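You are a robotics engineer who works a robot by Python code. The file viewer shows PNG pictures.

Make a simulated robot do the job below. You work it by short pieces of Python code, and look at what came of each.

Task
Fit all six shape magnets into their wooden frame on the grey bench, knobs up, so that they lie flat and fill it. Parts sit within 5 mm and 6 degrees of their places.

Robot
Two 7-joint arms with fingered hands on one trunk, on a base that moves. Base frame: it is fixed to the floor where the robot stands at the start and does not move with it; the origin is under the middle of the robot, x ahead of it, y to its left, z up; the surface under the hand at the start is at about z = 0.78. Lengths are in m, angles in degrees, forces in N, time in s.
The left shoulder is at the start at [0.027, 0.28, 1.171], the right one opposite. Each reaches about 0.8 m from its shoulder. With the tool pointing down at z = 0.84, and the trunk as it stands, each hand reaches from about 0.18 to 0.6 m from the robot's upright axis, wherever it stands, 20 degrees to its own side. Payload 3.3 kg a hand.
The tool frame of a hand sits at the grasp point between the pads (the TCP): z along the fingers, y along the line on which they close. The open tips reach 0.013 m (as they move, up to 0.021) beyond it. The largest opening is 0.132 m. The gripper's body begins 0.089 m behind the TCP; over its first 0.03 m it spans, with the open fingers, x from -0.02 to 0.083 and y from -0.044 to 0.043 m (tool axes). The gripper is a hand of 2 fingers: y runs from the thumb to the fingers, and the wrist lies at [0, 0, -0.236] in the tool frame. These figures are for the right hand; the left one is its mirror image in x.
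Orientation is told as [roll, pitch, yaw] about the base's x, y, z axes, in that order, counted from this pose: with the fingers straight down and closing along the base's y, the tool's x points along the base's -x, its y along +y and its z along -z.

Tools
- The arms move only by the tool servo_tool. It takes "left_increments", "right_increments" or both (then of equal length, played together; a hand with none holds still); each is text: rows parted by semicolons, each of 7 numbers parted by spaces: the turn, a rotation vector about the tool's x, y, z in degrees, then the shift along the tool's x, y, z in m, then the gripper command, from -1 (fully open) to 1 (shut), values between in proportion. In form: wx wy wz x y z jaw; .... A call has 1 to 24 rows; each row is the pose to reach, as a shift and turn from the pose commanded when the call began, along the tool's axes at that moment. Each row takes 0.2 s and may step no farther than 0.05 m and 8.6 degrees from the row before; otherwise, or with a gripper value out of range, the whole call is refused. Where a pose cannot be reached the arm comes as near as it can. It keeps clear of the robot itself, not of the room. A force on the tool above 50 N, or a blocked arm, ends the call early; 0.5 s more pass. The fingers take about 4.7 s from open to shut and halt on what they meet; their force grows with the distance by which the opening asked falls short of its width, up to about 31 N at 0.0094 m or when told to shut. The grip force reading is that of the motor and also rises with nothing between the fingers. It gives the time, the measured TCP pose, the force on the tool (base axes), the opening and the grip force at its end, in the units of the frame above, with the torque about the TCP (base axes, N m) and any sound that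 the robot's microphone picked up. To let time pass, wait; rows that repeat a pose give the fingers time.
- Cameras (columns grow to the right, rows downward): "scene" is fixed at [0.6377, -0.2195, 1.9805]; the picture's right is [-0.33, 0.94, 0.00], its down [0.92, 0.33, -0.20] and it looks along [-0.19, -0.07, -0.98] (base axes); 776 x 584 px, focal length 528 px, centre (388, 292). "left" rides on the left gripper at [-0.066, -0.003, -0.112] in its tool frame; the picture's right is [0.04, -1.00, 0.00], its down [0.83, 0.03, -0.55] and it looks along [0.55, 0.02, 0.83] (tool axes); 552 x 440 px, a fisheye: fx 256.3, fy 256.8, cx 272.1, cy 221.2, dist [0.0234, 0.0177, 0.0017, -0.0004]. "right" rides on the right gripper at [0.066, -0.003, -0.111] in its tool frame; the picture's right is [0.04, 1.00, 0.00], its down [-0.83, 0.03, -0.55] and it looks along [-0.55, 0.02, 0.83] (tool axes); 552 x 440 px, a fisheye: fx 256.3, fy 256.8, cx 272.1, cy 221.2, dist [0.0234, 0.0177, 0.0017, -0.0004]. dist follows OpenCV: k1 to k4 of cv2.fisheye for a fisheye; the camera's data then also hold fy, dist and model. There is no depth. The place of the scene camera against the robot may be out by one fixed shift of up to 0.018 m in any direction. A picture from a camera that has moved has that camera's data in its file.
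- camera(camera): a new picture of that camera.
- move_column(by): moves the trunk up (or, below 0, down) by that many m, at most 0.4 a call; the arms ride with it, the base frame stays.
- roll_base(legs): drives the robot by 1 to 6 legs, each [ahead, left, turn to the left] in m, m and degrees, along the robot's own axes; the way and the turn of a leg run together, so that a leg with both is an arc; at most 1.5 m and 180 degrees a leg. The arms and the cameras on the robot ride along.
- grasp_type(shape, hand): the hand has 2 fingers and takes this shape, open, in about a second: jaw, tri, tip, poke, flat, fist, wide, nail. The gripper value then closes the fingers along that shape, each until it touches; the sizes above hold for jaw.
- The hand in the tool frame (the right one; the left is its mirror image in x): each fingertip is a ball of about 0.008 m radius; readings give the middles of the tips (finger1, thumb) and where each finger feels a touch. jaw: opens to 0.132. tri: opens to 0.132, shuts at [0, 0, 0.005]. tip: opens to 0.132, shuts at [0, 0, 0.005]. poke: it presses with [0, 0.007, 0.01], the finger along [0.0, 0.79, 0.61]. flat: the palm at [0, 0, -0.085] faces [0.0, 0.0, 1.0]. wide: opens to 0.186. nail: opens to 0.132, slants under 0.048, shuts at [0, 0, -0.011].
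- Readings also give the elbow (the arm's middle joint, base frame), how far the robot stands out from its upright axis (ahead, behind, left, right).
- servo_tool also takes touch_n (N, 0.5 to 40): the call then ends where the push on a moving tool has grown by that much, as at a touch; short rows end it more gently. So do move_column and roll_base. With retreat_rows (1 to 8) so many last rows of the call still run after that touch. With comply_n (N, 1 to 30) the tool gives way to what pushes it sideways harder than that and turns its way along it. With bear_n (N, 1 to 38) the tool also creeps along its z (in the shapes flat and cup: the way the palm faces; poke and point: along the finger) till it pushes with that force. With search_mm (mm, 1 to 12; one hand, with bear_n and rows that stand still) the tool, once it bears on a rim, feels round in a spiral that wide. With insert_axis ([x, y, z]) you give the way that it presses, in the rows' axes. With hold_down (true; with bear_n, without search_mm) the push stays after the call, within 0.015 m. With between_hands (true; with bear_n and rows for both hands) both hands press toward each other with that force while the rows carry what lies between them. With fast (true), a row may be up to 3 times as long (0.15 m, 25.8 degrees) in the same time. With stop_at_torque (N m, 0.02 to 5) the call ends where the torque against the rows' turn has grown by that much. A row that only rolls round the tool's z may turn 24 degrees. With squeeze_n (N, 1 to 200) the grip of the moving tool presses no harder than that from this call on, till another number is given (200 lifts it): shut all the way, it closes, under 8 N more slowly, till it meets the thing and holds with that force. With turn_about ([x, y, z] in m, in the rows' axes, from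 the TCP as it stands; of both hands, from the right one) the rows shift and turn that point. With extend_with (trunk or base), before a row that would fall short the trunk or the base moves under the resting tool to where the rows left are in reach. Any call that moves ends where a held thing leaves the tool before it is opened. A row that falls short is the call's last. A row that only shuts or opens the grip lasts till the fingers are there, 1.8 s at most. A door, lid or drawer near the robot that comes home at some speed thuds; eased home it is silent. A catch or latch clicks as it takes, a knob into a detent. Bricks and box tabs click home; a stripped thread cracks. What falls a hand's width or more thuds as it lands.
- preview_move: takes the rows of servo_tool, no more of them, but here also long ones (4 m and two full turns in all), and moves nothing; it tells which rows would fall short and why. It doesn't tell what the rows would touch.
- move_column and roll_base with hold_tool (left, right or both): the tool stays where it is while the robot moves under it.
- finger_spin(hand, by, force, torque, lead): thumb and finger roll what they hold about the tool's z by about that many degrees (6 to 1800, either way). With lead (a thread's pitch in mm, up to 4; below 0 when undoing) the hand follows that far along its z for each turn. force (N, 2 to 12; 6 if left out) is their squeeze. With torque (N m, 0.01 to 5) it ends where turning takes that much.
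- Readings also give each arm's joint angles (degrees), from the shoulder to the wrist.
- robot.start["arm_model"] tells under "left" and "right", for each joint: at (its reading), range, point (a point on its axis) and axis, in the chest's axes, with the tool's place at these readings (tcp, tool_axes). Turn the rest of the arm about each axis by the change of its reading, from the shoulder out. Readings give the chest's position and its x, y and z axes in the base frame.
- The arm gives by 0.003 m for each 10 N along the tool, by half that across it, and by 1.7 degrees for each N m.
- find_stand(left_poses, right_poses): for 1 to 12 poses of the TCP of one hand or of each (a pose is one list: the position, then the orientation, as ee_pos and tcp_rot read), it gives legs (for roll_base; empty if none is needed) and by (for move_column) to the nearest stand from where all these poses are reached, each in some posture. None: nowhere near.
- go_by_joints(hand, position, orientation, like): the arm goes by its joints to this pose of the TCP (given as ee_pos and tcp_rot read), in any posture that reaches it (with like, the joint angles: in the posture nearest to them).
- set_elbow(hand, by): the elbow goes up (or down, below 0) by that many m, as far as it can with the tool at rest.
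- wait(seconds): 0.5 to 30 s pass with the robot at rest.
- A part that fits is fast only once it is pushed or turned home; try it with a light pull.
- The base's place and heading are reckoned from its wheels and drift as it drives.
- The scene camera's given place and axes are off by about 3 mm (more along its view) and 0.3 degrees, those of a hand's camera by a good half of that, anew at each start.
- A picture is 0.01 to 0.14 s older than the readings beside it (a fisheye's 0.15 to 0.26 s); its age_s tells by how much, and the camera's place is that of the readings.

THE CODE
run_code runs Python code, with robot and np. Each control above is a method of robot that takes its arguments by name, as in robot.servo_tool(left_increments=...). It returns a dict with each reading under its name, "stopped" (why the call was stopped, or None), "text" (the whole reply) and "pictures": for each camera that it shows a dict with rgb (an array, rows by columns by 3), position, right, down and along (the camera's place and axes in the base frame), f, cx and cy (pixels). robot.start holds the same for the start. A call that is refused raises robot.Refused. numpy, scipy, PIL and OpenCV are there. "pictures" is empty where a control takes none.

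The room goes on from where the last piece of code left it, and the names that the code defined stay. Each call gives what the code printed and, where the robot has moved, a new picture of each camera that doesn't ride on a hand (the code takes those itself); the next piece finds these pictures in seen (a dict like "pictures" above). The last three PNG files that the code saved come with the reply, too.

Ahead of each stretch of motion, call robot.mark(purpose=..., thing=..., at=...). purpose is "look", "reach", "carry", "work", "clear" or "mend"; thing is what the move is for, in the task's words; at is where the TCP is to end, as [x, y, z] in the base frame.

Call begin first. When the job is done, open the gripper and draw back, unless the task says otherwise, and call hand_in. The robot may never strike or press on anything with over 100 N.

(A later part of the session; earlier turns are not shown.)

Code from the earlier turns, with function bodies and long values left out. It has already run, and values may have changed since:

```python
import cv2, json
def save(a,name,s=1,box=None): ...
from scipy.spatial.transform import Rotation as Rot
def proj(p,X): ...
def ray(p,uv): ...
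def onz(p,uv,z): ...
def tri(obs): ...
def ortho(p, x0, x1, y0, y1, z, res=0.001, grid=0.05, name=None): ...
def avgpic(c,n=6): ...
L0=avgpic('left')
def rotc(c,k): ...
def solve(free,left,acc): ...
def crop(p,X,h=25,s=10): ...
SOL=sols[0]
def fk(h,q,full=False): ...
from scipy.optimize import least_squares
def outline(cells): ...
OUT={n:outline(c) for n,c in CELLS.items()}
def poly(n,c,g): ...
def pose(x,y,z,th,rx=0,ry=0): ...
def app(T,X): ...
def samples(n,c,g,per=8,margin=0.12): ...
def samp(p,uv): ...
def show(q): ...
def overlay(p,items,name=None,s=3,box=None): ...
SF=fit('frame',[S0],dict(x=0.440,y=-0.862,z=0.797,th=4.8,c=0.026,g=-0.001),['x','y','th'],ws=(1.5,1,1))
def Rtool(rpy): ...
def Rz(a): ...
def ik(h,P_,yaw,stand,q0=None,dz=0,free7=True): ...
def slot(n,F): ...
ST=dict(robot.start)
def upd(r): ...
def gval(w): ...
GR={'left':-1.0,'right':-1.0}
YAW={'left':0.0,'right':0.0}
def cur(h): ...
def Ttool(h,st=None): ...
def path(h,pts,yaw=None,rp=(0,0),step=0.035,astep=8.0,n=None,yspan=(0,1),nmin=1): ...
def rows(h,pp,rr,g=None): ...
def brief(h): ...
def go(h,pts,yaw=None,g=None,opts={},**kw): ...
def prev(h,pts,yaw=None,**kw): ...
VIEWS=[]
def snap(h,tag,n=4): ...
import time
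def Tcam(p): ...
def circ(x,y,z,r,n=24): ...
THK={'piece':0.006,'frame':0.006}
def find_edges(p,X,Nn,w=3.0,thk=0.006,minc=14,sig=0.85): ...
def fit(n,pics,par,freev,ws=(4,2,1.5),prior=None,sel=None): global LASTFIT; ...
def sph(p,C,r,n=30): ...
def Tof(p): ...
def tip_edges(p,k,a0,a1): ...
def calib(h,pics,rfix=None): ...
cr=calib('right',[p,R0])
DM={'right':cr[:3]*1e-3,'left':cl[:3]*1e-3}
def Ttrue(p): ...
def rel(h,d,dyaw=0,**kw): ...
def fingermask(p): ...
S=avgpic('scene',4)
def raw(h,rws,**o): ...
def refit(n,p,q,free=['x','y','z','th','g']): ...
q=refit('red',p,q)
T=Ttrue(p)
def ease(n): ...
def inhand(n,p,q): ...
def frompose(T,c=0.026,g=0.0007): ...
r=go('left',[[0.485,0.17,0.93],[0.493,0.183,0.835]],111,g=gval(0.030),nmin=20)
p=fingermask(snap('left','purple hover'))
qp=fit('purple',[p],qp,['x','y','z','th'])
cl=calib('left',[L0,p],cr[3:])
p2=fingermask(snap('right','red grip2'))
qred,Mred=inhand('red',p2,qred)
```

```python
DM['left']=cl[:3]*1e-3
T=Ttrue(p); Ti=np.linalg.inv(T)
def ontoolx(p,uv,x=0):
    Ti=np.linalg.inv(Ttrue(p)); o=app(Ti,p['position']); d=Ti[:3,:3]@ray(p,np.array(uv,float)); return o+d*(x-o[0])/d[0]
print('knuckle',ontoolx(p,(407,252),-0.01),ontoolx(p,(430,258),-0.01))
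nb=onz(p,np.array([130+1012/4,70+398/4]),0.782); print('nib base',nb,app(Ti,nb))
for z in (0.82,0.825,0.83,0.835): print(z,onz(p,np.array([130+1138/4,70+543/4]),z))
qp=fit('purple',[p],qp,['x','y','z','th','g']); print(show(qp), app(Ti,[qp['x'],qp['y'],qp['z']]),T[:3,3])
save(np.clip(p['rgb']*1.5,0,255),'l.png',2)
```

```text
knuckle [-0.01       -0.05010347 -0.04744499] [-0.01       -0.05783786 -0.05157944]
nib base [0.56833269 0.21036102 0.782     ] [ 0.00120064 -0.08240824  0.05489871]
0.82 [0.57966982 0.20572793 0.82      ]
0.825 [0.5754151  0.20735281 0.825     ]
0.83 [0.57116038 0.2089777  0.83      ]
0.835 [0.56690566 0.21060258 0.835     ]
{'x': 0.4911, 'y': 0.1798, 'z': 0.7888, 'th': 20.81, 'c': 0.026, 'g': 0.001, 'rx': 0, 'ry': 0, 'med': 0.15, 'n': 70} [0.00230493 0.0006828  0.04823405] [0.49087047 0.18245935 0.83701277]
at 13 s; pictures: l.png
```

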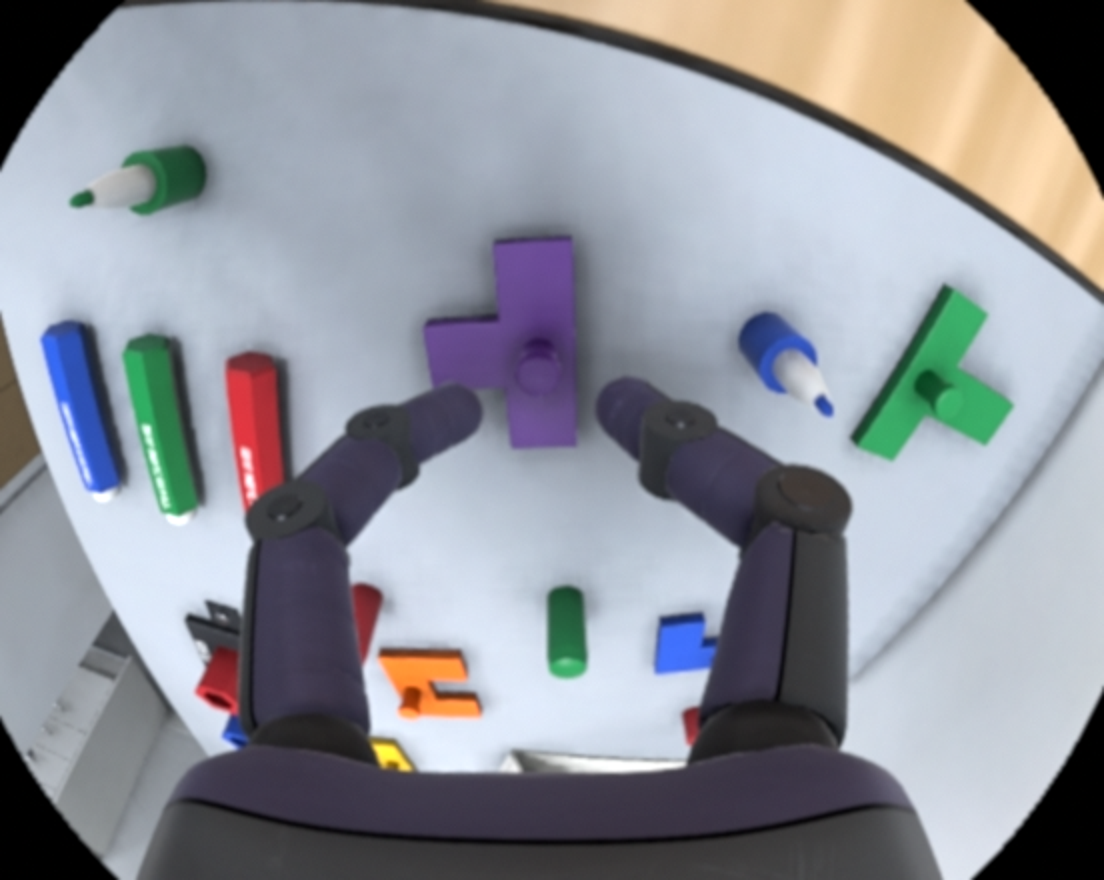

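```python
d=np.array([qp['x'],qp['y'],qp['z']+0.016])-T[:3,3]
r=rel('left',[[d[0],d[1],d[2]/2],d],g=gval(0.025),step=0.009)
p=fingermask(snap('left','purple low')); qp['g']=0.0009
qp=refit('purple',p,qp); T=Ttrue(p); print(show(qp), app(np.linalg.inv(T),[qp['x'],qp['y'],qp['z']]),T[:3,3],r.get('left_touch'))
overlay(p,[('purple',qp),circ(qp['x'],qp['y'],qp['z']+0.018,0.007)]+[sph(p,c,0.0082) for c in app(Ttrue(p),p['tips'])],'l.png',4,(130,70,420,300))
```

```text
left t 14.8 stop None pos [0.492, 0.1817, 0.8034] rot [0.2, 0.2, 110.7] F [-0.6, 0.3, 0.3] M [0.03, 0.02, -0.02] w 0.0243 gf 0.0 q [95.6, 6.0, -119.9, 56.7, -66.3, 19.0, -15.4]
{'x': 0.4926, 'y': 0.1806, 'z': 0.7863, 'th': 20.98, 'c': 0.026, 'g': 0.0008, 'rx': 0, 'ry': 0, 'med': 0.12, 'n': 56} [ 0.00052489 -0.00084401  0.0184672 ] [0.49165462 0.18090517 0.80476749] None
at 15 s; pictures: scene, l.png
```

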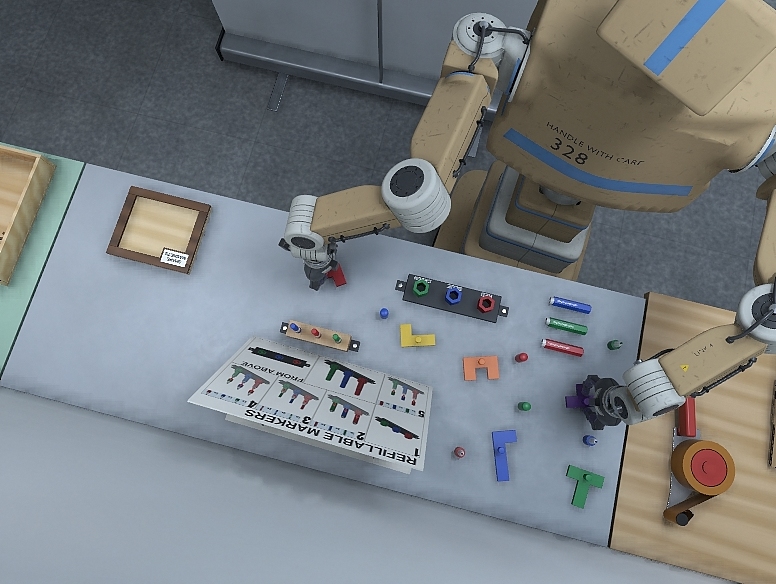

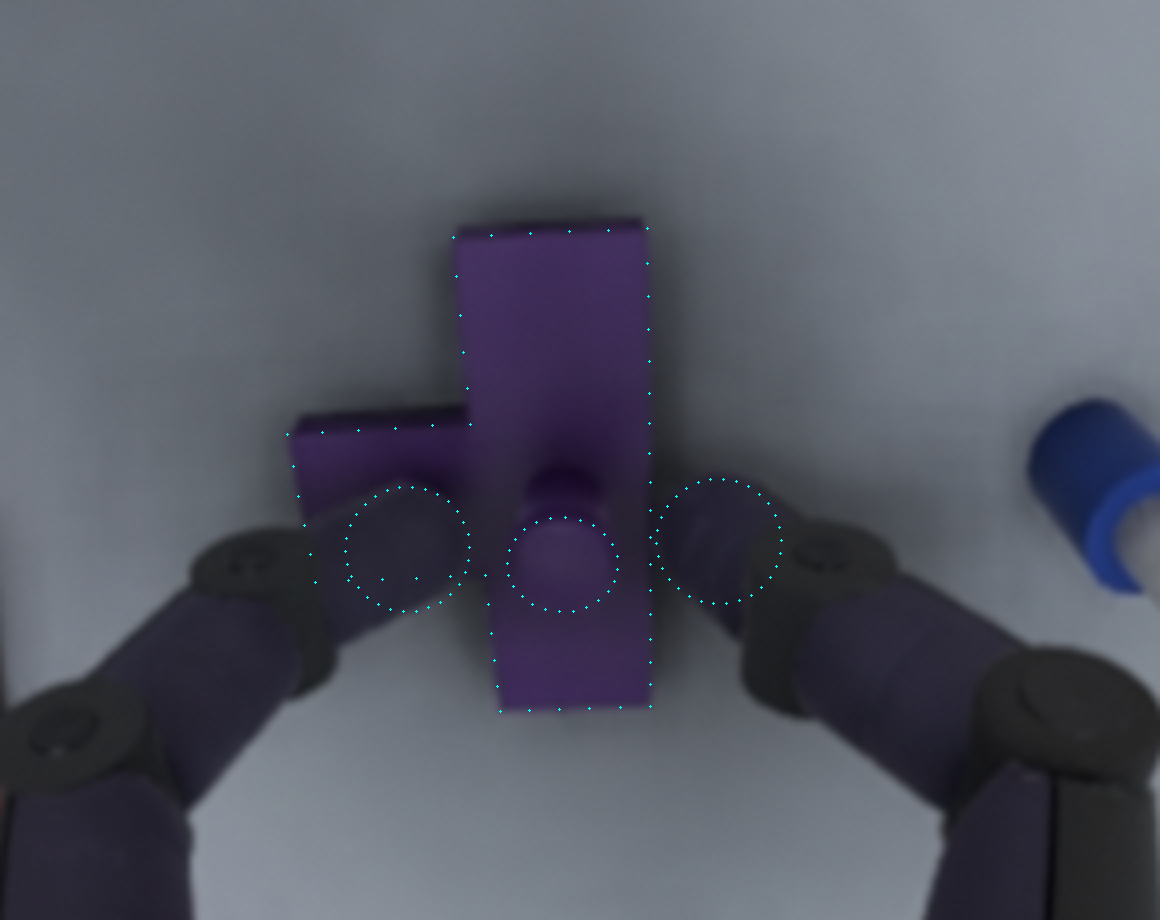

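```python
r=raw('left',[[0,0,0,0.0004,-0.0006,0.0007,GR['left']+0.06],[0,0,0,0.0004,-0.0006,0.0007,1]],squeeze_n=10)
p=fingermask(snap('left','purple grip'))
qp=refit('purple',p,qp); T=Ttrue(p); print(show(qp), app(np.linalg.inv(T),[qp['x'],qp['y'],qp['z']]))
qp,Mp=inhand('purple',p,qp)
overlay(p,[('purple',qp),circ(qp['x'],qp['y'],qp['z']+0.018,0.007)]+[sph(p,c,0.0082) for c in app(Ttrue(p),p['tips'])],'l.png',4,(130,70,420,300))
# base helpers
def base(): return np.array(ST['robot x, y, heading'],float)
def Vm(th):
    if abs(th)<1e-6: return np.eye(2)
    return np.array([[np.sin(th),-(1-np.cos(th))],[1-np.cos(th),np.sin(th)]])/th
def leg(a,b):
    th=np.radians(b[2]-a[2]); d=Rz(a[2])[:2,:2].T@(np.array(b[:2])-a[:2]); u=np.linalg.solve(Vm(th),d); return [float(u[0]),float(u[1]),float(b[2]-a[2])]
def along(a,l,n=30):
    return np.array([np.r_[np.array(a[:2])+Rz(a[2])[:2,:2]@Vm(np.radians(l[2])*s)@(np.array(l[:2])*s),a[2]+l[2]*s] for s in np.linspace(0,1,n)])
def rrect(x0,x1,hy,r):
    o=[]
    for cx,cy,a in [(x1-r,hy-r,0),(x0+r,hy-r,90),(x0+r,-hy+r,180),(x1-r,-hy+r,270)]:
        o+=[(cx+r*np.cos(t),cy+r*np.sin(t)) for t in np.radians(np.linspace(a,a+90,7))]
    o=np.array(o); return np.concatenate([np.linspace(o[i-1],o[i],8) for i in range(len(o))])
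def clear(a,b):
    o=dict(col=9,grey=9,part=9,foot=9,legL=9,legR=9)
    for s in along(a,leg(np.array(a,float),b)):
        W=lambda Q:Q@Rz(s[2])[:2,:2].T+s[:2]
        for k,Q in (('col',rrect(-0.09,0.12,0.09,0.02)),('grey',rrect(-0.12,0.146,0.12,0.025))):
            c=W(Q); o[k]=min(o[k],(0.243-0.085*c[:,1]-c[:,0]).min())
        c=W(rrect(-0.28,0.28,0.27,0.08)); o['part']=min(o['part'],(c[:,0]+0.57+0.085*c[:,1]).min())
        for k,pt in (('foot',(-0.31,-1.045)),('legL',(0.27,0.2)),('legR',(0.37,-1.03))): o[k]=min(o[k],np.linalg.norm(c-pt,axis=1).min()*(-1 if cv2.pointPolygonTest(c.astype(np.float32),pt,False)>0 else 1))
    return {k:round(float(v),3) for k,v in o.items()}
for s in [(0,0,0),(0,0,15),(0,0,-15),(0.075,-0.075,-30),(0.15,-0.15,-15),(0.15,-0.15,0),(0.15,-0.15,30),(0.15,-0.15,-60),(0.15,-0.75,-30),(0.225,-0.675,-15),(0.15,-0.6,-15),(0.15,-0.525,-60)]: print('confirmed',s,clear(s,s))
print(clear((0,0,0),(0.07,-0.45,0)))
print(clear((0.07,-0.45,0),(0.11,-0.76,-27)))
```

```text
left t 16.1 stop None pos [0.494, 0.1812, 0.804] rot [0.2, 0.3, 110.7] F [-0.3, 1.0, 0.2] M [-0.01, -0.01, -0.02] w 0.0118 gf 9.1 q [95.5, 5.8, -120.0, 56.3, -66.2, 19.1, -15.6]
  tips [[0.0, 0.0129, 0.0046], [-0.0002, -0.0104, 0.0042]] touch [[0.0013, 0.007, 0.0028], [0.001, -0.0054, 0.002]] None
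{'x': 0.4916, 'y': 0.1794, 'z': 0.7894, 'th': 21.06, 'c': 0.026, 'g': 0.001, 'rx': 0, 'ry': 0, 'med': 0.2, 'n': 52} [0.00010315 0.00077621 0.01565468]
purple {'x': 0.4917, 'y': 0.1793, 'z': 0.7891, 'th': 21.13, 'c': 0.026, 'g': 0.001, 'rx': 0.0, 'ry': -1.45, 'med': 0.14, 'n': 51} knob base in tool mm [ 0.26  0.81 16.01] neck [0.19 1.08 5.02]
confirmed (0, 0, 0) {'col': 0.117, 'grey': 0.089, 'part': 0.274, 'foot': 0.783, 'legL': -0.009, 'legR': 0.777}
confirmed (0, 0, 15) {'col': 0.112, 'grey': 0.082, 'part': 0.259, 'foot': 0.747, 'legL': 0.035, 'legR': 0.821}
confirmed (0, 0, -15) {'col': 0.105, 'grey': 0.071, 'part': 0.236, 'foot': 0.82, 'legL': -0.006, 'legR': 0.746}
confirmed (0.075, -0.075, -30) {'col': 0.032, 'grey': -0.005, 'part': 0.285, 'foot': 0.763, 'legL': 0.066, 'legR': 0.644}
confirmed (0.15, -0.15, -15) {'col': -0.033, 'grey': -0.066, 'part': 0.374, 'foot': 0.714, 'legL': 0.099, 'legR': 0.57}
confirmed (0.15, -0.15, 0) {'col': -0.02, 'grey': -0.048, 'part': 0.411, 'foot': 0.672, 'legL': 0.083, 'legR': 0.61}
confirmed (0.15, -0.15, 30) {'col': -0.035, 'grey': -0.07, 'part': 0.365, 'foot': 0.657, 'legL': 0.016, 'legR': 0.604}
confirmed (0.15, -0.15, -60) {'col': -0.02, 'grey': -0.057, 'part': 0.369, 'foot': 0.661, 'legL': 0.019, 'legR': 0.595}
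confirmed (0.15, -0.75, -30) {'col': 0.014, 'grey': -0.022, 'part': 0.303, 'foot': 0.22, 'legL': 0.634, 'legR': 0.051}
confirmed (0.225, -0.675, -15) {'col': -0.063, 'grey': -0.096, 'part': 0.404, 'foot': 0.298, 'legL': 0.587, 'legR': 0.04}
confirmed (0.15, -0.6, -15) {'col': 0.006, 'grey': -0.028, 'part': 0.335, 'foot': 0.302, 'legL': 0.534, 'legR': 0.13}
confirmed (0.15, -0.525, -60) {'col': 0.011, 'grey': -0.025, 'part': 0.337, 'foot': 0.389, 'legL': 0.381, 'legR': 0.268}
{'col': 0.085, 'grey': 0.057, 'part': 0.274, 'foot': 0.364, 'legL': -0.009, 'legR': 0.323}
{'col': 0.046, 'grey': 0.012, 'part': 0.264, 'foot': 0.179, 'legL': 0.38, 'legR': 0.075}
at 16 s; pictures: scene, l.png
```

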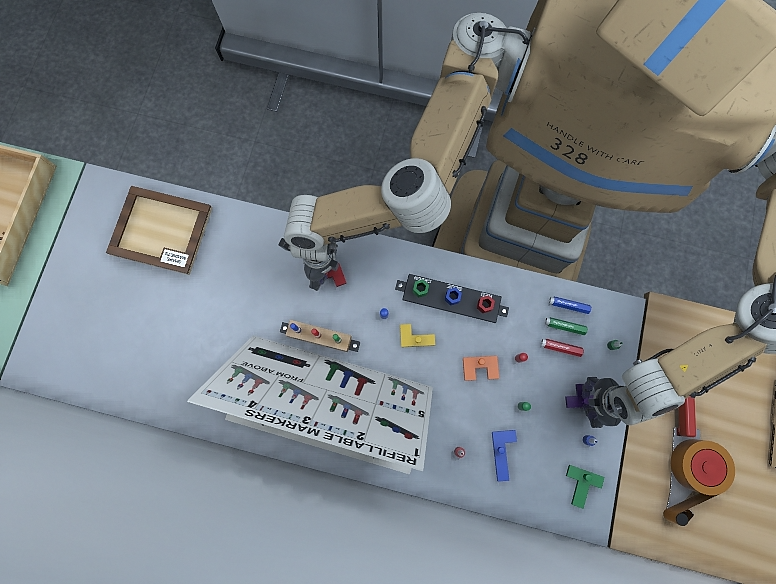

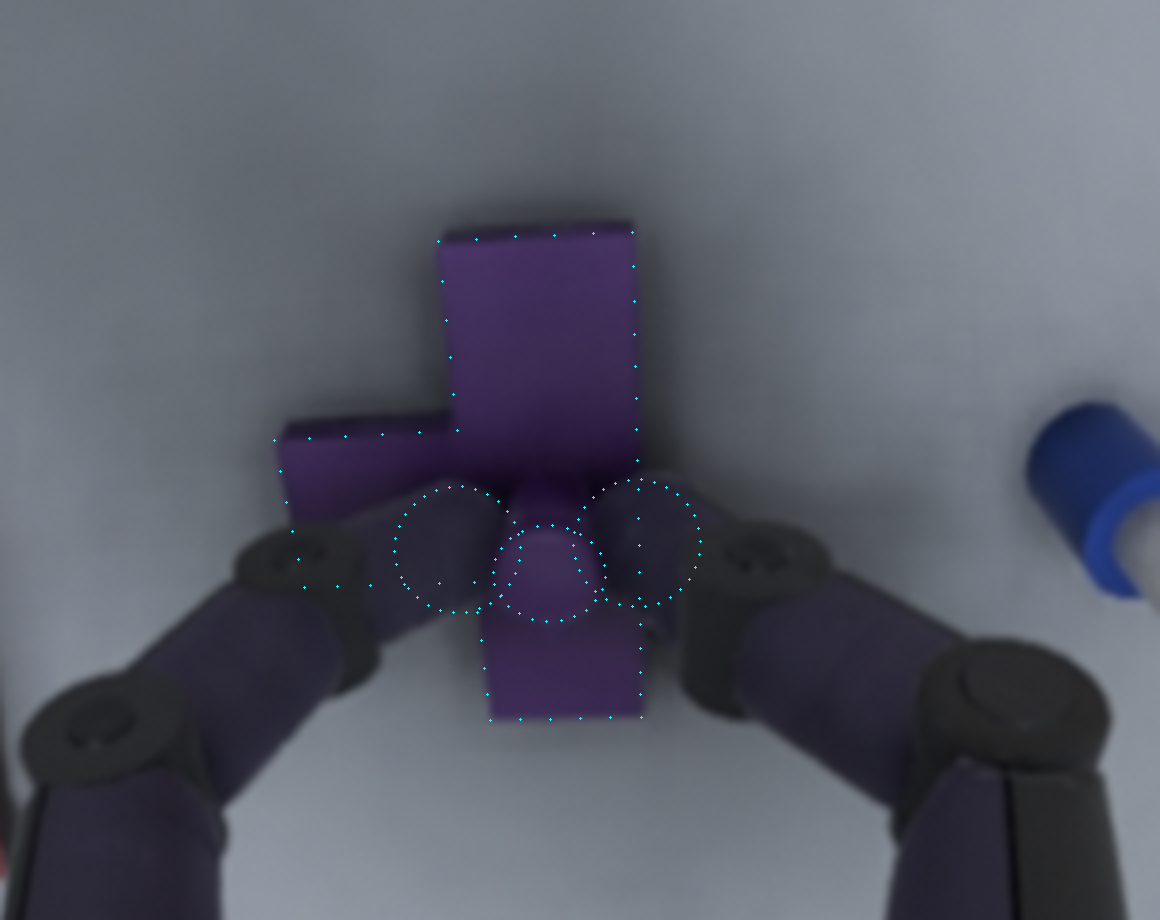

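```python
def tobody(X,s): return np.r_[Rz(s[2])[:2,:2].T@(np.array(X[:2])-s[:2]),X[2]]
def toworld(X,s): return np.r_[Rz(s[2])[:2,:2]@np.array(X[:2])+s[:2],X[2]]
def ride(X,yaw,s):   # where the tool must be now so that it is at X,yaw once the base stands at s
    b=base(); return toworld(tobody(X,np.array(s,float)),b), yaw-s[2]+b[2]
def go2(L,R,gl=None,gr=None,preview=False,opts={}):
    n=max(len(path('left',**L)[0]),len(path('right',**R)[0])); assert n<=24,n
    pl=path('left',n=n,**L); pr=path('right',n=n,**R)
    a=dict(left_increments=rows('left',*pl,gl),right_increments=rows('right',*pr,gr))
    t=robot.preview_move(**a)['text']
    if preview or not t.startswith('every row is in reach'): print(n,t); return None
    r=upd(robot.servo_tool(**a,**opts))
    for h,g,pq in (('left',gl,pl),('right',gr,pr)):
        if g is not None: GR[h]=float(np.ravel(g)[-1])
        if not r['stopped']: YAW[h]=pq[1][-1][2]
        brief(h)
    return r
C1=(0.07,-0.49,0); D1=(0.11,-0.76,-27)
Xr,yr=ride([0.443,-0.877,0.86],140,C1); Xl,yl=ride([0.422,-0.932,0.90],5,D1); print(Xr,yr,Xl,yl)
pl,_=cur('left'); pr,_=cur('right')
robot.mark(purpose='carry',thing='red and purple shape magnets',at=[0.443,-0.877,0.86])
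r=go2(dict(pts=[[pl[0],pl[1],0.92],Xl],yaw=yl,yspan=(0.2,1),step=0.025),dict(pts=[[pr[0],pr[1],0.865],Xr],yaw=yr,yspan=(0.2,1)))
pL=fingermask(snap('left','purple up')); pR=fingermask(snap('right','red up'))
qp,Mp=inhand('purple',pL,frompose(Ttrue(pL)@Mp,g=0.0009)); qred,Mred=inhand('red',pR,frompose(Ttrue(pR)@Mred))
print(r.get('left_touch'),r.get('right_touch'))
save(np.hstack([overlay(pL,[('purple',qp)],None,2,(80,0,470,380)),overlay(pR,[('red',qred)],None,2,(80,0,470,380))]),'b.png')
```

```text
[ 0.375  -0.3876  0.86  ] 140.0 [ 0.3580804  -0.01220809  0.9       ] 32.0
left t 19.9 stop None pos [0.3575, -0.0126, 0.8972] rot [0.2, -0.2, 32.1] F [-0.6, -0.5, -1.1] M [0.02, -0.01, 0.01] w 0.0114 gf 9.9 q [114.3, -15.5, -112.9, 80.8, -64.6, 25.6, -50.2]
right t 19.9 stop None pos [0.3751, -0.3882, 0.8598] rot [-0.3, 0.0, 139.9] F [-0.7, 0.1, -0.6] M [-0.02, 0.03, 0.03] w 0.0085 gf 10.5 q [109.1, -18.5, 116.1, 105.9, 66.1, 9.9, -45.7]
purple {'x': 0.3555, 'y': -0.0111, 'z': 0.8863, 'th': -57.51, 'rx': 0.1, 'ry': -1.44, 'c': 0.026, 'g': 0.0009, 'med': 0.1, 'n': 35} knob base in tool mm [-0.15  0.17 13.17] neck [0.06 0.32 2.18]
red {'x': 0.378, 'y': -0.3913, 'z': 0.8463, 'th': 94.85, 'rx': 1.01, 'ry': -0.68, 'c': 0.026, 'g': 0.0007, 'med': 0.04, 'n': 61} knob base in tool mm [ 1.88  0.6  16.76] neck [1.91 0.79 5.76]
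[[0.0009, 0.0071, 0.0033], [0.0012, -0.0047, 0.0031]] [[0.0015, 0.0056, 0.0045], [0.0012, -0.0072, 0.0041]]
at 20 s; pictures: scene, b.png
```

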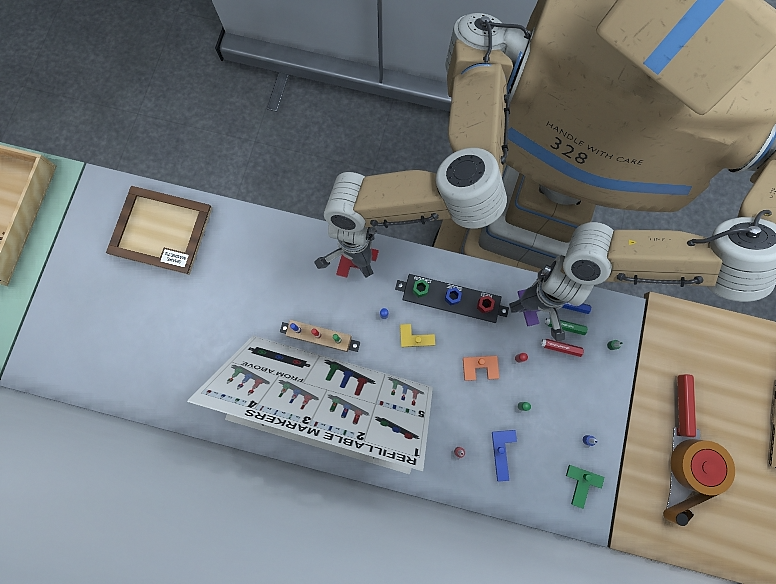

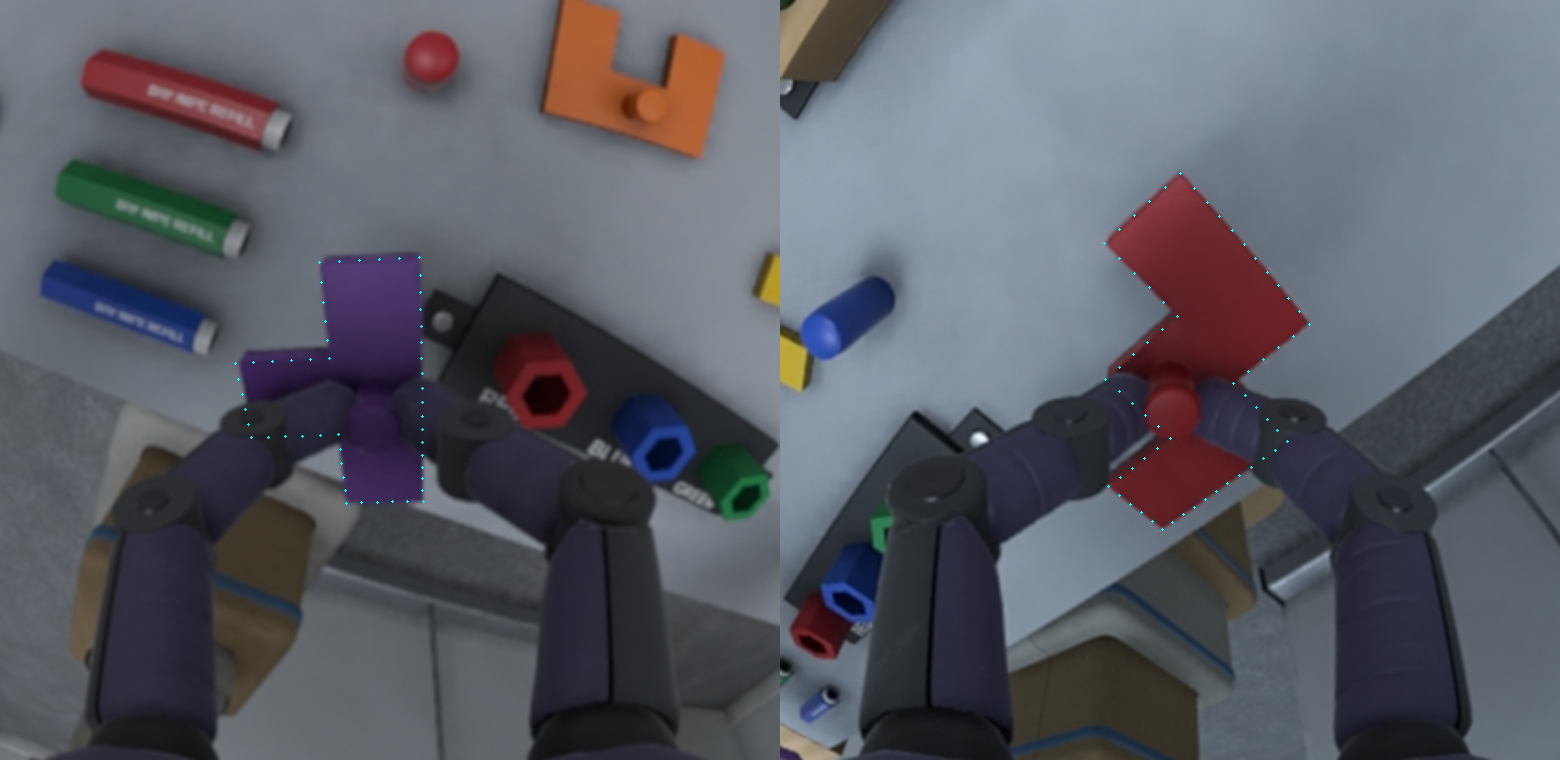

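```python
def drive(s,**o):
    l=leg(base(),s); r=upd(robot.roll_base(legs=[l],**o)); YAW['left']+=l[2]; YAW['right']+=l[2]
    print('leg',np.round(l,3),'->',base(),r['stopped']); brief('left'); brief('right'); return r
robot.mark(purpose='carry',thing='red shape magnet',at=[0.443,-0.877,0.815])
r=drive(C1)
pR=fingermask(snap('right','red over frame'))
qred,Mred=inhand('red',pR,frompose(Ttrue(pR)@Mred))
overlay(pR,[('red',qred),('frame',SF)],'r.png',2.5)
```

```text
leg [ 0.068 -0.489  0.   ] -> [ 0.0726 -0.4915 -0.2   ] None
left t 24.0 stop None pos [0.4274, -0.5058, 0.8977] rot [0.2, -0.2, 31.9] F [0.9, 0.5, -0.3] M [-0.02, -0.01, 0.02] w 0.0114 gf 10.1 q [114.3, -15.6, -113.0, 80.7, -64.5, 25.6, -50.2]
right t 24.0 stop None pos [0.4438, -0.8816, 0.8594] rot [-0.2, -0.2, 139.8] F [0.2, -0.5, 0.0] M [-0.04, 0.0, -0.02] w 0.0088 gf 10.6 q [116.6, -14.2, 128.2, 107.4, 53.4, 13.7, -49.5]
red {'x': 0.447, 'y': -0.885, 'z': 0.8474, 'th': 94.56, 'rx': 0.94, 'ry': -1.07, 'c': 0.026, 'g': 0.0007, 'med': 0.09, 'n': 64} knob base in tool mm [ 2.01  0.58 16.31] neck [1.98 0.82 5.31]
at 24 s; pictures: scene, r.png
```

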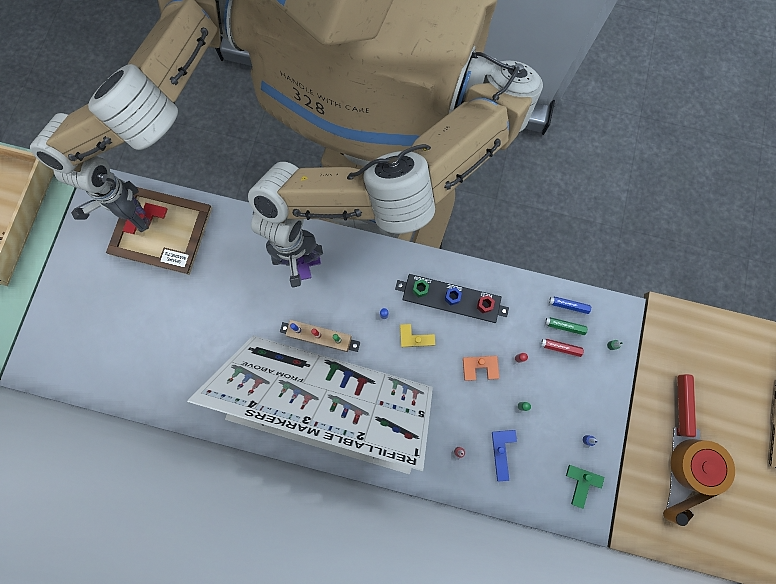

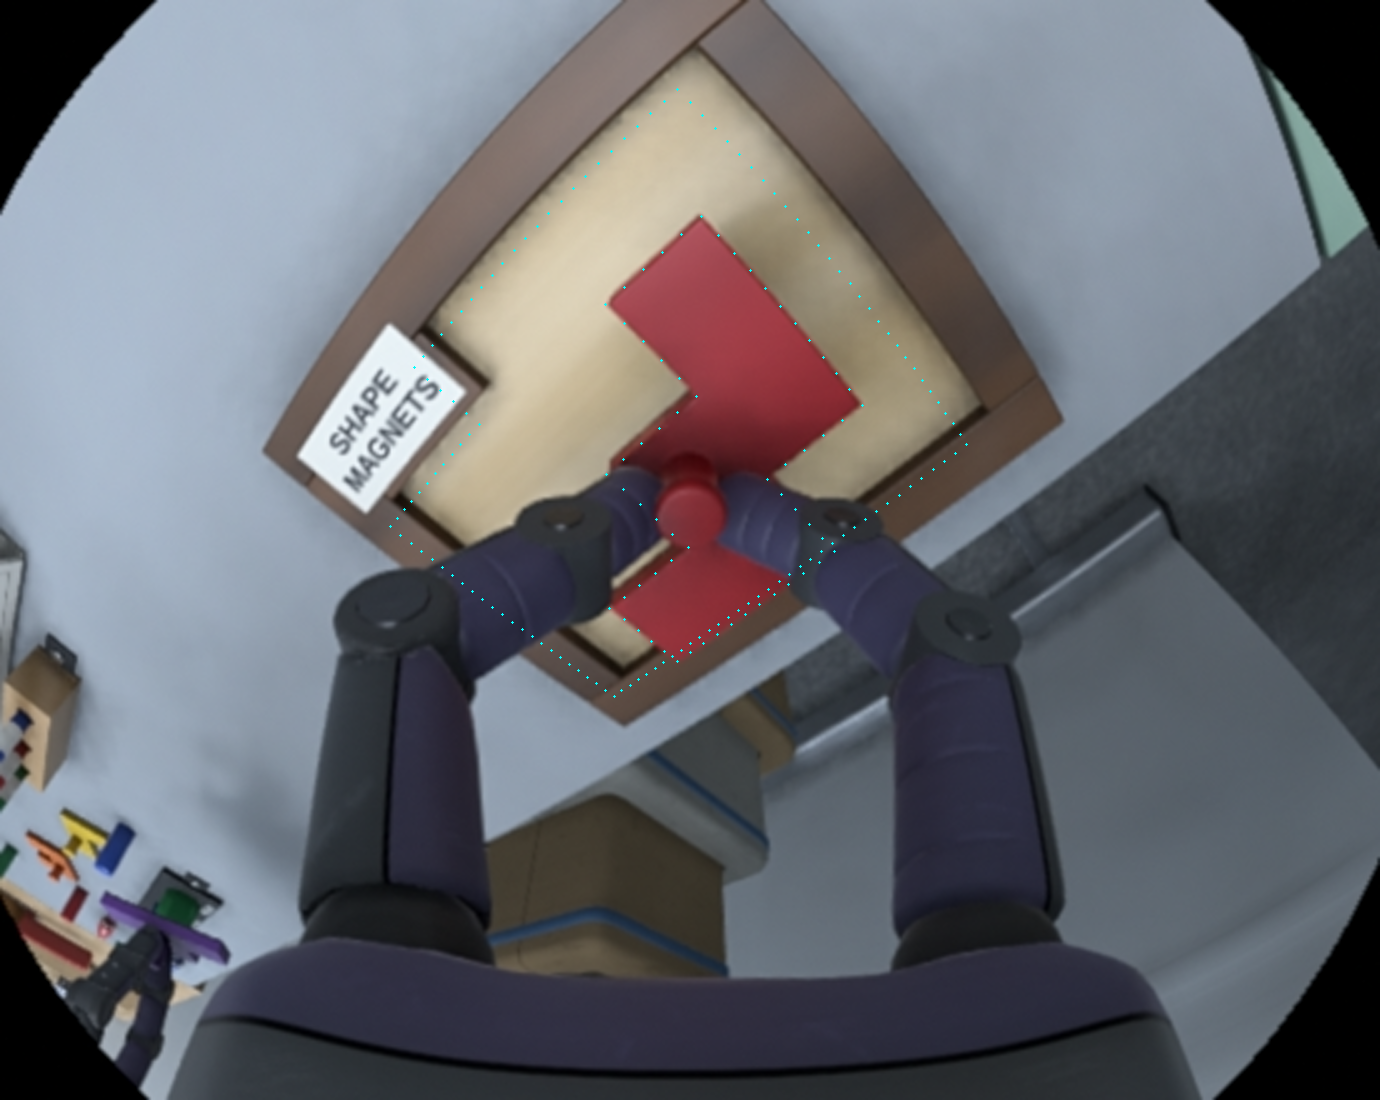

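```python
OUT['outer']=outline([(i-2,j-2.5) for i in range(5) for j in range(6)])
def Tq(q): return pose(q['x'],q['y'],q['z'],q['th'],q.get('rx',0),q.get('ry',0))
def maskwith(p,items,grow=5):
    m=np.zeros(p['rgb'].shape[:2],np.uint8)
    for n,q in items:
        X=samples(n,q['c'],q['g'],per=5,margin=0)[0]
        for dz in (0,-0.003,-0.006): cv2.fillPoly(m,[proj(p,app(Tq(q),X+[0,0,dz])).round().astype(np.int32)],1)
        K=np.vstack([circ(0,0,0,0.006),circ(0,0,0.018,0.0075)]); cv2.fillConvexPoly(m,cv2.convexHull(proj(p,app(Tq(q),K)).round().astype(np.int32)),1)
    m=cv2.dilate(m,np.ones((2*grow+1,2*grow+1),np.uint8))
    o=dict(p); o['mask']=(m>0)|p.get('mask',False); return o
def frame_model():
    Xc,N,I=samples('frame',1,0,per=5); Xg=samples('frame',0,1,per=5)[0]; Yc,M,J=samples('outer',1,0,per=5); Yg=samples('outer',0,1,per=5)[0]
    return np.vstack([Xc,Yc]),np.vstack([Xg,0*Yg]),np.vstack([0*Xg,-Yg]),np.vstack([-N,M]),np.r_[I,J+10]
FM=frame_model()
def fitframe(p,par,freev,ws=(4,2,1.5),pin=None,prior=None):
    par=dict(par); par.setdefault('rx',0); par.setdefault('ry',0)
    sc={'x':1e-3,'y':1e-3,'z':1e-3,'c':1e-3,'g':1e-3,'w':1e-3,'th':1,'rx':1,'ry':1}; Xc,Xg,Xw,N0,I=FM
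    def model(q): T=Tq(q); return app(T,Xc*q['c']+Xg*q['g']+Xw*q['w']),N0@T[:3,:3].T
    for w in ws:
        X,Nn=model(par); a=I<10
        o1=find_edges(pin or p,X[a],Nn[a],w,THK['frame']); o2=find_edges(p,X[~a],Nn[~a],w,0.012); e,nn,ok=[np.concatenate([u,v]) for u,v in zip(o1,o2)]
        def res(v):
            q=dict(par); q.update({k:par[k]+a_*sc[k] for k,a_ in zip(freev,v)}); r=(((proj(p,model(q)[0])-e)*nn).sum(1))[ok]
            return np.r_[r,np.repeat([(q[k]-m)/s*0.05 for k,(m,s) in prior.items()],100)] if prior else r
        r=least_squares(res,np.zeros(len(freev)),loss='cauchy',f_scale=max(0.3,w/5)); par.update({k:float(par[k]+a_*sc[k]) for k,a_ in zip(freev,r.x)})
    f=r.fun[:ok.sum()]; par['med']=float(np.median(np.abs(f))); par['n']=int(ok.sum())
    global EDG; EDG={int(i):(int((I[ok]==i).sum()),round(float(np.median(f[I[ok]==i])),2)) for i in np.unique(I[ok])}
    return par
def show(q): return {k:(round(v,4) if k in ('x','y','z','c','g','w') else round(v,2)) for k,v in q.items()}
def frame_from_corners(p,cs,F):
    F=dict(F)
    def f(v):
        T=pose(v[0],v[1],v[2],v[3]); return np.concatenate([proj(p,app(T,[a[0],a[1],0]))-np.array(u) for a,u in cs]+[[(v[2]-F['z'])*300]])
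    r=least_squares(f,[F['x'],F['y'],F['z'],F['th']],x_scale=[1e-3,1e-3,1e-3,1]); F.update(x=r.x[0],y=r.x[1],z=r.x[2],th=r.x[3]); print('corner res',np.abs(r.fun).max().round(1)); return F
cs=[((0.066,-0.079),(696,42)),((-0.066,-0.079),(987,411)),((-0.066,0.079),(622,678)),((0.040,0.079),(392,501)),((0.040,0.027),(482,388)),((0.066,0.027),(418,329))]
F=frame_from_corners(pR,[(a,(np.array(u)+.5)/2.5-.5) for a,u in cs],dict(SF,w=0.021)); print(show(F))
pm=maskwith(pR,[('red',qred)])
for t in (0.004,0.005,0.006,0.007,0.008):
    THK['frame']=t; F=fitframe(pm,F,['x','y','z','th','g','w','rx','ry']); print(t,show(F),EDG)
def fpts(F):
    Xc,Xg,Xw,_,_=FM; return app(Tq(F),Xc*F['c']+Xg*F['g']+Xw*F['w'])
overlay(pR,[('red',qred),fpts(F),('frame',dict(F,z=F['z']-0.006))],'r.png',4,(90,0,440,300))
```

```text
corner res 1.0
{'x': np.float64(0.449), 'y': np.float64(-0.8726), 'z': np.float64(0.7991), 'th': np.float64(5.09), 'c': 0.026, 'g': -0.001, 'rx': 0, 'ry': 0, 'med': 0.33, 'n': 176, 'w': 0.021}
0.004 {'x': 0.4497, 'y': -0.8733, 'z': 0.8018, 'th': 5.21, 'c': 0.026, 'g': -0.0, 'rx': -0.16, 'ry': -0.34, 'med': 0.11, 'n': 137, 'w': 0.0198} {0: (22, 0.02), 1: (6, 0.5), 2: (5, 0.24), 3: (9, -0.24), 4: (7, -0.18), 5: (9, -0.79), 10: (21, -0.01), 11: (25, 0.06), 12: (13, -0.09), 13: (20, 0.01)}
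0.005 {'x': 0.4496, 'y': -0.8733, 'z': 0.8018, 'th': 5.2, 'c': 0.026, 'g': -0.0001, 'rx': -0.12, 'ry': -0.35, 'med': 0.09, 'n': 137, 'w': 0.0198} {0: (23, 0.02), 1: (5, 0.42), 2: (5, 0.34), 3: (9, -0.25), 4: (7, -0.08), 5: (9, -0.4), 10: (21, 0.02), 11: (25, 0.01), 12: (13, -0.09), 13: (20, 0.01)}
0.006 {'x': 0.4498, 'y': -0.8734, 'z': 0.8025, 'th': 5.2, 'c': 0.026, 'g': 0.0001, 'rx': -0.17, 'ry': -0.44, 'med': 0.09, 'n': 141, 'w': 0.0195} {0: (25, 0.02), 1: (7, 0.02), 2: (5, 0.21), 3: (9, -0.32), 4: (7, -0.01), 5: (9, -0.12), 10: (21, -0.0), 11: (25, 0.01), 12: (13, 0.0), 13: (20, -0.01)}
0.007 {'x': 0.4498, 'y': -0.8735, 'z': 0.8029, 'th': 5.22, 'c': 0.026, 'g': 0.0001, 'rx': -0.13, 'ry': -0.54, 'med': 0.09, 'n': 143, 'w': 0.0193} {0: (25, 0.01), 1: (10, 0.0), 2: (5, 0.27), 3: (8, -0.28), 4: (7, 0.16), 5: (9, -0.22), 10: (21, 0.02), 11: (25, 0.02), 12: (13, 0.04), 13: (20, -0.02)}
0.008 {'x': 0.4498, 'y': -0.8735, 'z': 0.8031, 'th': 5.22, 'c': 0.026, 'g': 0.0001, 'rx': -0.12, 'ry': -0.58, 'med': 0.08, 'n': 153, 'w': 0.0192} {0: (25, 0.01), 1: (20, 0.02), 2: (5, 0.29), 3: (8, -0.38), 4: (7, 0.13), 5: (9, -0.22), 10: (21, 0.01), 11: (25, 0.01), 12: (13, 0.03), 13: (20, 0.03)}
at 24 s; pictures: r.png
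```

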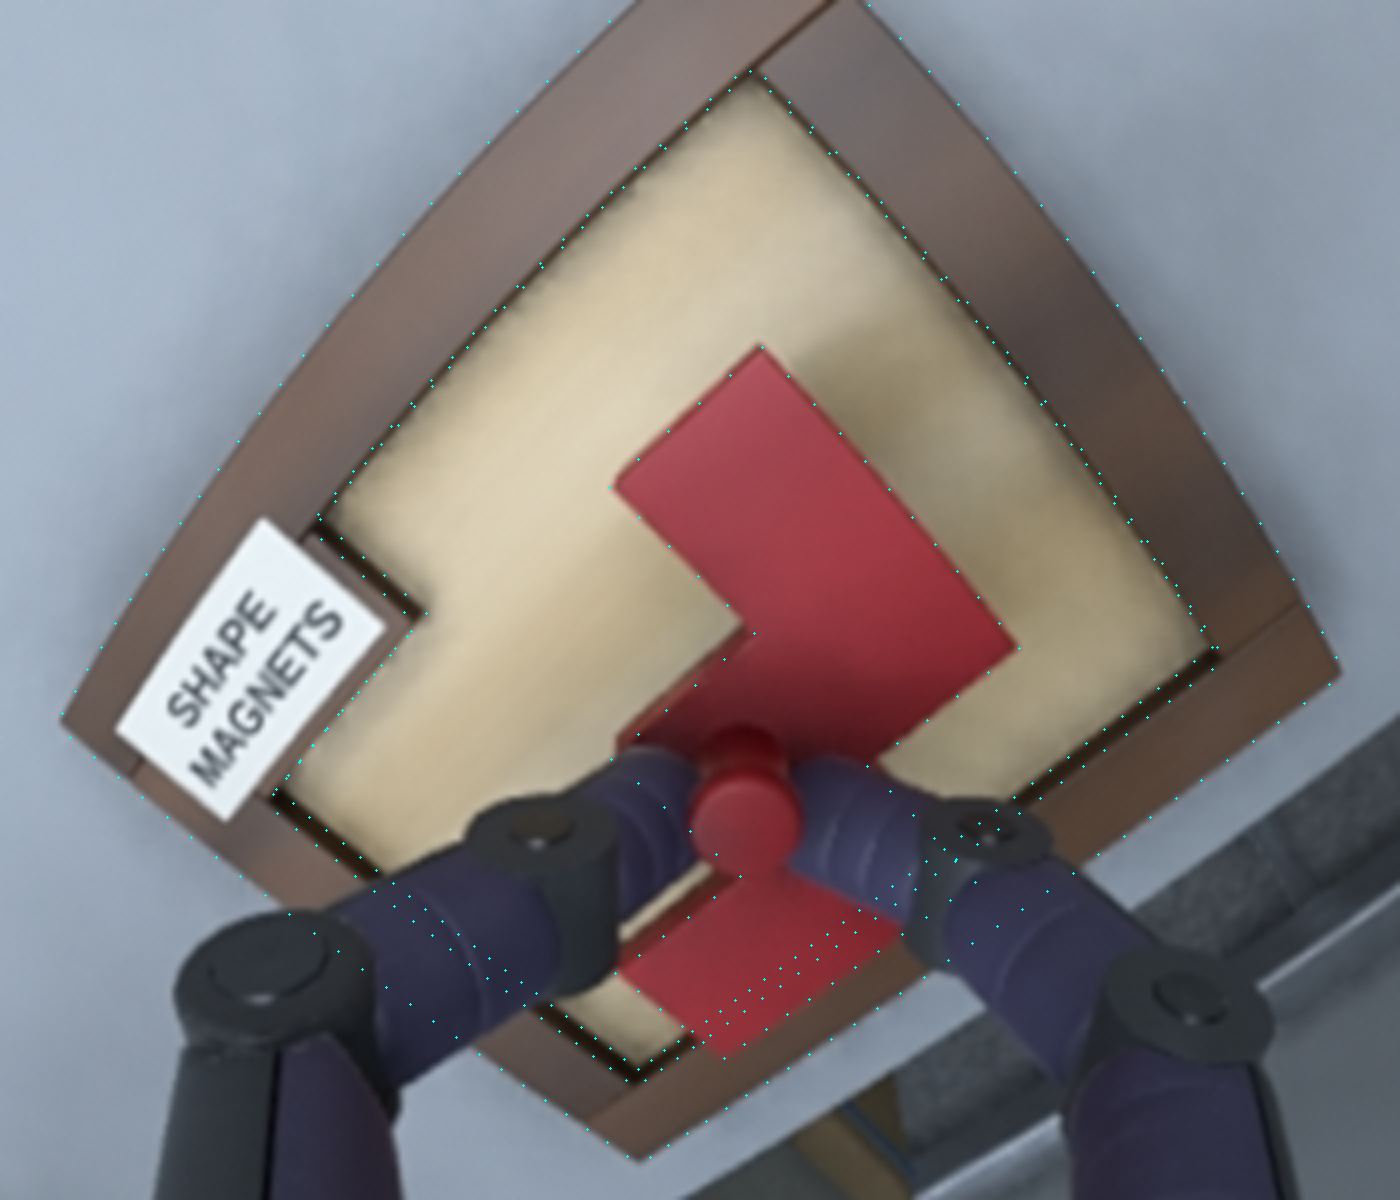

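```python
THK['frame']=0.007
F=fitframe(pm,dict(F,w=0.02),['x','y','z','th','g','rx','ry']); print(show(F),EDG)
F=fitframe(pm,dict(F,w=0.02,g=0),['x','y','z','th','rx','ry']); print(show(F),EDG)
def Tslot(n,F):
    (i,j),k=SOL[n]; return Tq(F)@pose((i-2)*0.026,(j-2.5)*0.026,0,90*k)
def err(n,q,F):
    M=np.linalg.inv(Tq(F))@Tq(q); a=frompose(M); (i,j),k=SOL[n]
    e=dict(dx=(a['x']-(i-2)*0.026)*1e3,dy=(a['y']-(j-2.5)*0.026)*1e3,dz=a['z']*1e3,dth=(a['th']-90*k+180)%360-180,rx=a['rx'],ry=a['ry'])
    print(' ',n,'against its place (mm, deg):',{k:round(float(v),2) for k,v in e.items()}); return e
def toslot(n,q,F,h,off=(0,0)):
    e=err(n,q,F); return Tq(F)[:3,:3]@np.array([off[0]-e['dx'],off[1]-e['dy'],h*1e3-e['dz']])*1e-3,-e['dth']
d,dy=toslot('red',qred,F,0.011); print(d,dy)
r=rel('right',[[d[0],d[1],d[2]/2],d],dy,step=0.012)
def look(h,n,M,F,tag=''):
    p=fingermask(snap(h,n+' '+tag)); q0=frompose(Ttrue(p)@M,g=0.0008)
    q=fit(n,[p],q0,['x','y','th'],ws=(5,3)); q=fit(n,[p],q,['x','y','z','th','rx','ry'],ws=(2,1.5),prior={'z':(q0['z'],0.0003),'rx':(q0['rx'],1),'ry':(q0['ry'],1)})
    M2=np.linalg.inv(Ttrue(p))@Tq(q); print(n,show(q),'in tool',(M2[:3,3]*1e3).round(2))
    pm=maskwith(p,[(n,q)]); F=fitframe(pm,F,['x','y','z','th'],ws=(8,5),pin=maskwith(pm,[(m,frompose(Tslot(m,F))) for m in DONE],8))
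    F=fitframe(pm,F,['x','y','z','th','rx','ry'],ws=(3,2,1.5),pin=maskwith(pm,[(m,frompose(Tslot(m,F))) for m in DONE])); print('frame',show(F),EDG)
    err(n,q,F); overlay(p,[(n,q),fpts(F)],'r.png',3,(40,0,510,380)); return p,q,M2,F
DONE=[]
pR,qred,Mred,F=look('right','red',Mred,F,'hover')
```

```text
{'x': 0.4495, 'y': -0.8732, 'z': 0.8016, 'th': 5.19, 'c': 0.026, 'g': -0.0004, 'rx': -0.09, 'ry': -0.39, 'med': 0.1, 'n': 144, 'w': 0.02} {0: (25, 0.02), 1: (10, -0.02), 2: (5, 0.21), 3: (9, -0.7), 4: (7, 0.33), 5: (9, -0.17), 10: (21, 0.02), 11: (25, -0.01), 12: (13, -0.01), 13: (20, 0.02)}
{'x': 0.4495, 'y': -0.8735, 'z': 0.8016, 'th': 5.11, 'c': 0.026, 'g': 0, 'rx': -0.02, 'ry': -0.33, 'med': 0.2, 'n': 141, 'w': 0.02} {0: (25, 0.19), 1: (7, 0.58), 2: (5, 1.18), 3: (9, -0.05), 4: (7, 0.69), 5: (9, 0.22), 10: (21, 0.29), 11: (25, 0.1), 12: (13, 0.02), 13: (20, 0.1)}
  red against its place (mm, deg): {'dx': -3.29, 'dy': 1.64, 'dz': 45.82, 'dth': -0.55, 'rx': 0.89, 'ry': -0.82}
[ 0.00362962 -0.00135897 -0.03479792] 0.5509415639832582
right t 25.4 stop None pos [0.448, -0.8815, 0.8242] rot [-0.3, -0.2, 140.1] F [0.4, 0.3, -0.7] M [0.01, -0.01, -0.02] w 0.0088 gf 10.4 q [111.1, -12.7, 129.9, 103.7, 51.8, 10.3, -48.2]
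red {'x': 0.4489, 'y': -0.8853, 'z': 0.8117, 'th': 95.12, 'rx': 0.88, 'ry': -0.58, 'c': 0.026, 'g': 0.0008, 'med': 0.1, 'n': 65} in tool [ 1.99  0.51 16.25]
frame {'x': 0.4476, 'y': -0.8713, 'z': 0.8017, 'th': 5.17, 'c': 0.026, 'g': 0, 'rx': -0.15, 'ry': -0.21, 'med': 0.28, 'n': 156, 'w': 0.02} {0: (22, 0.65), 1: (20, 0.92), 2: (5, 1.16), 3: (4, 0.1), 4: (10, 0.52), 5: (20, 0.25), 10: (20, 0.26), 11: (24, 0.13), 12: (12, 0.14), 13: (19, 0.19)}
  red against its place (mm, deg): {'dx': 0.03, 'dy': -1.02, 'dz': 10.03, 'dth': -0.05, 'rx': 0.99, 'ry': -0.46}
at 25 s; pictures: scene, r.png
```

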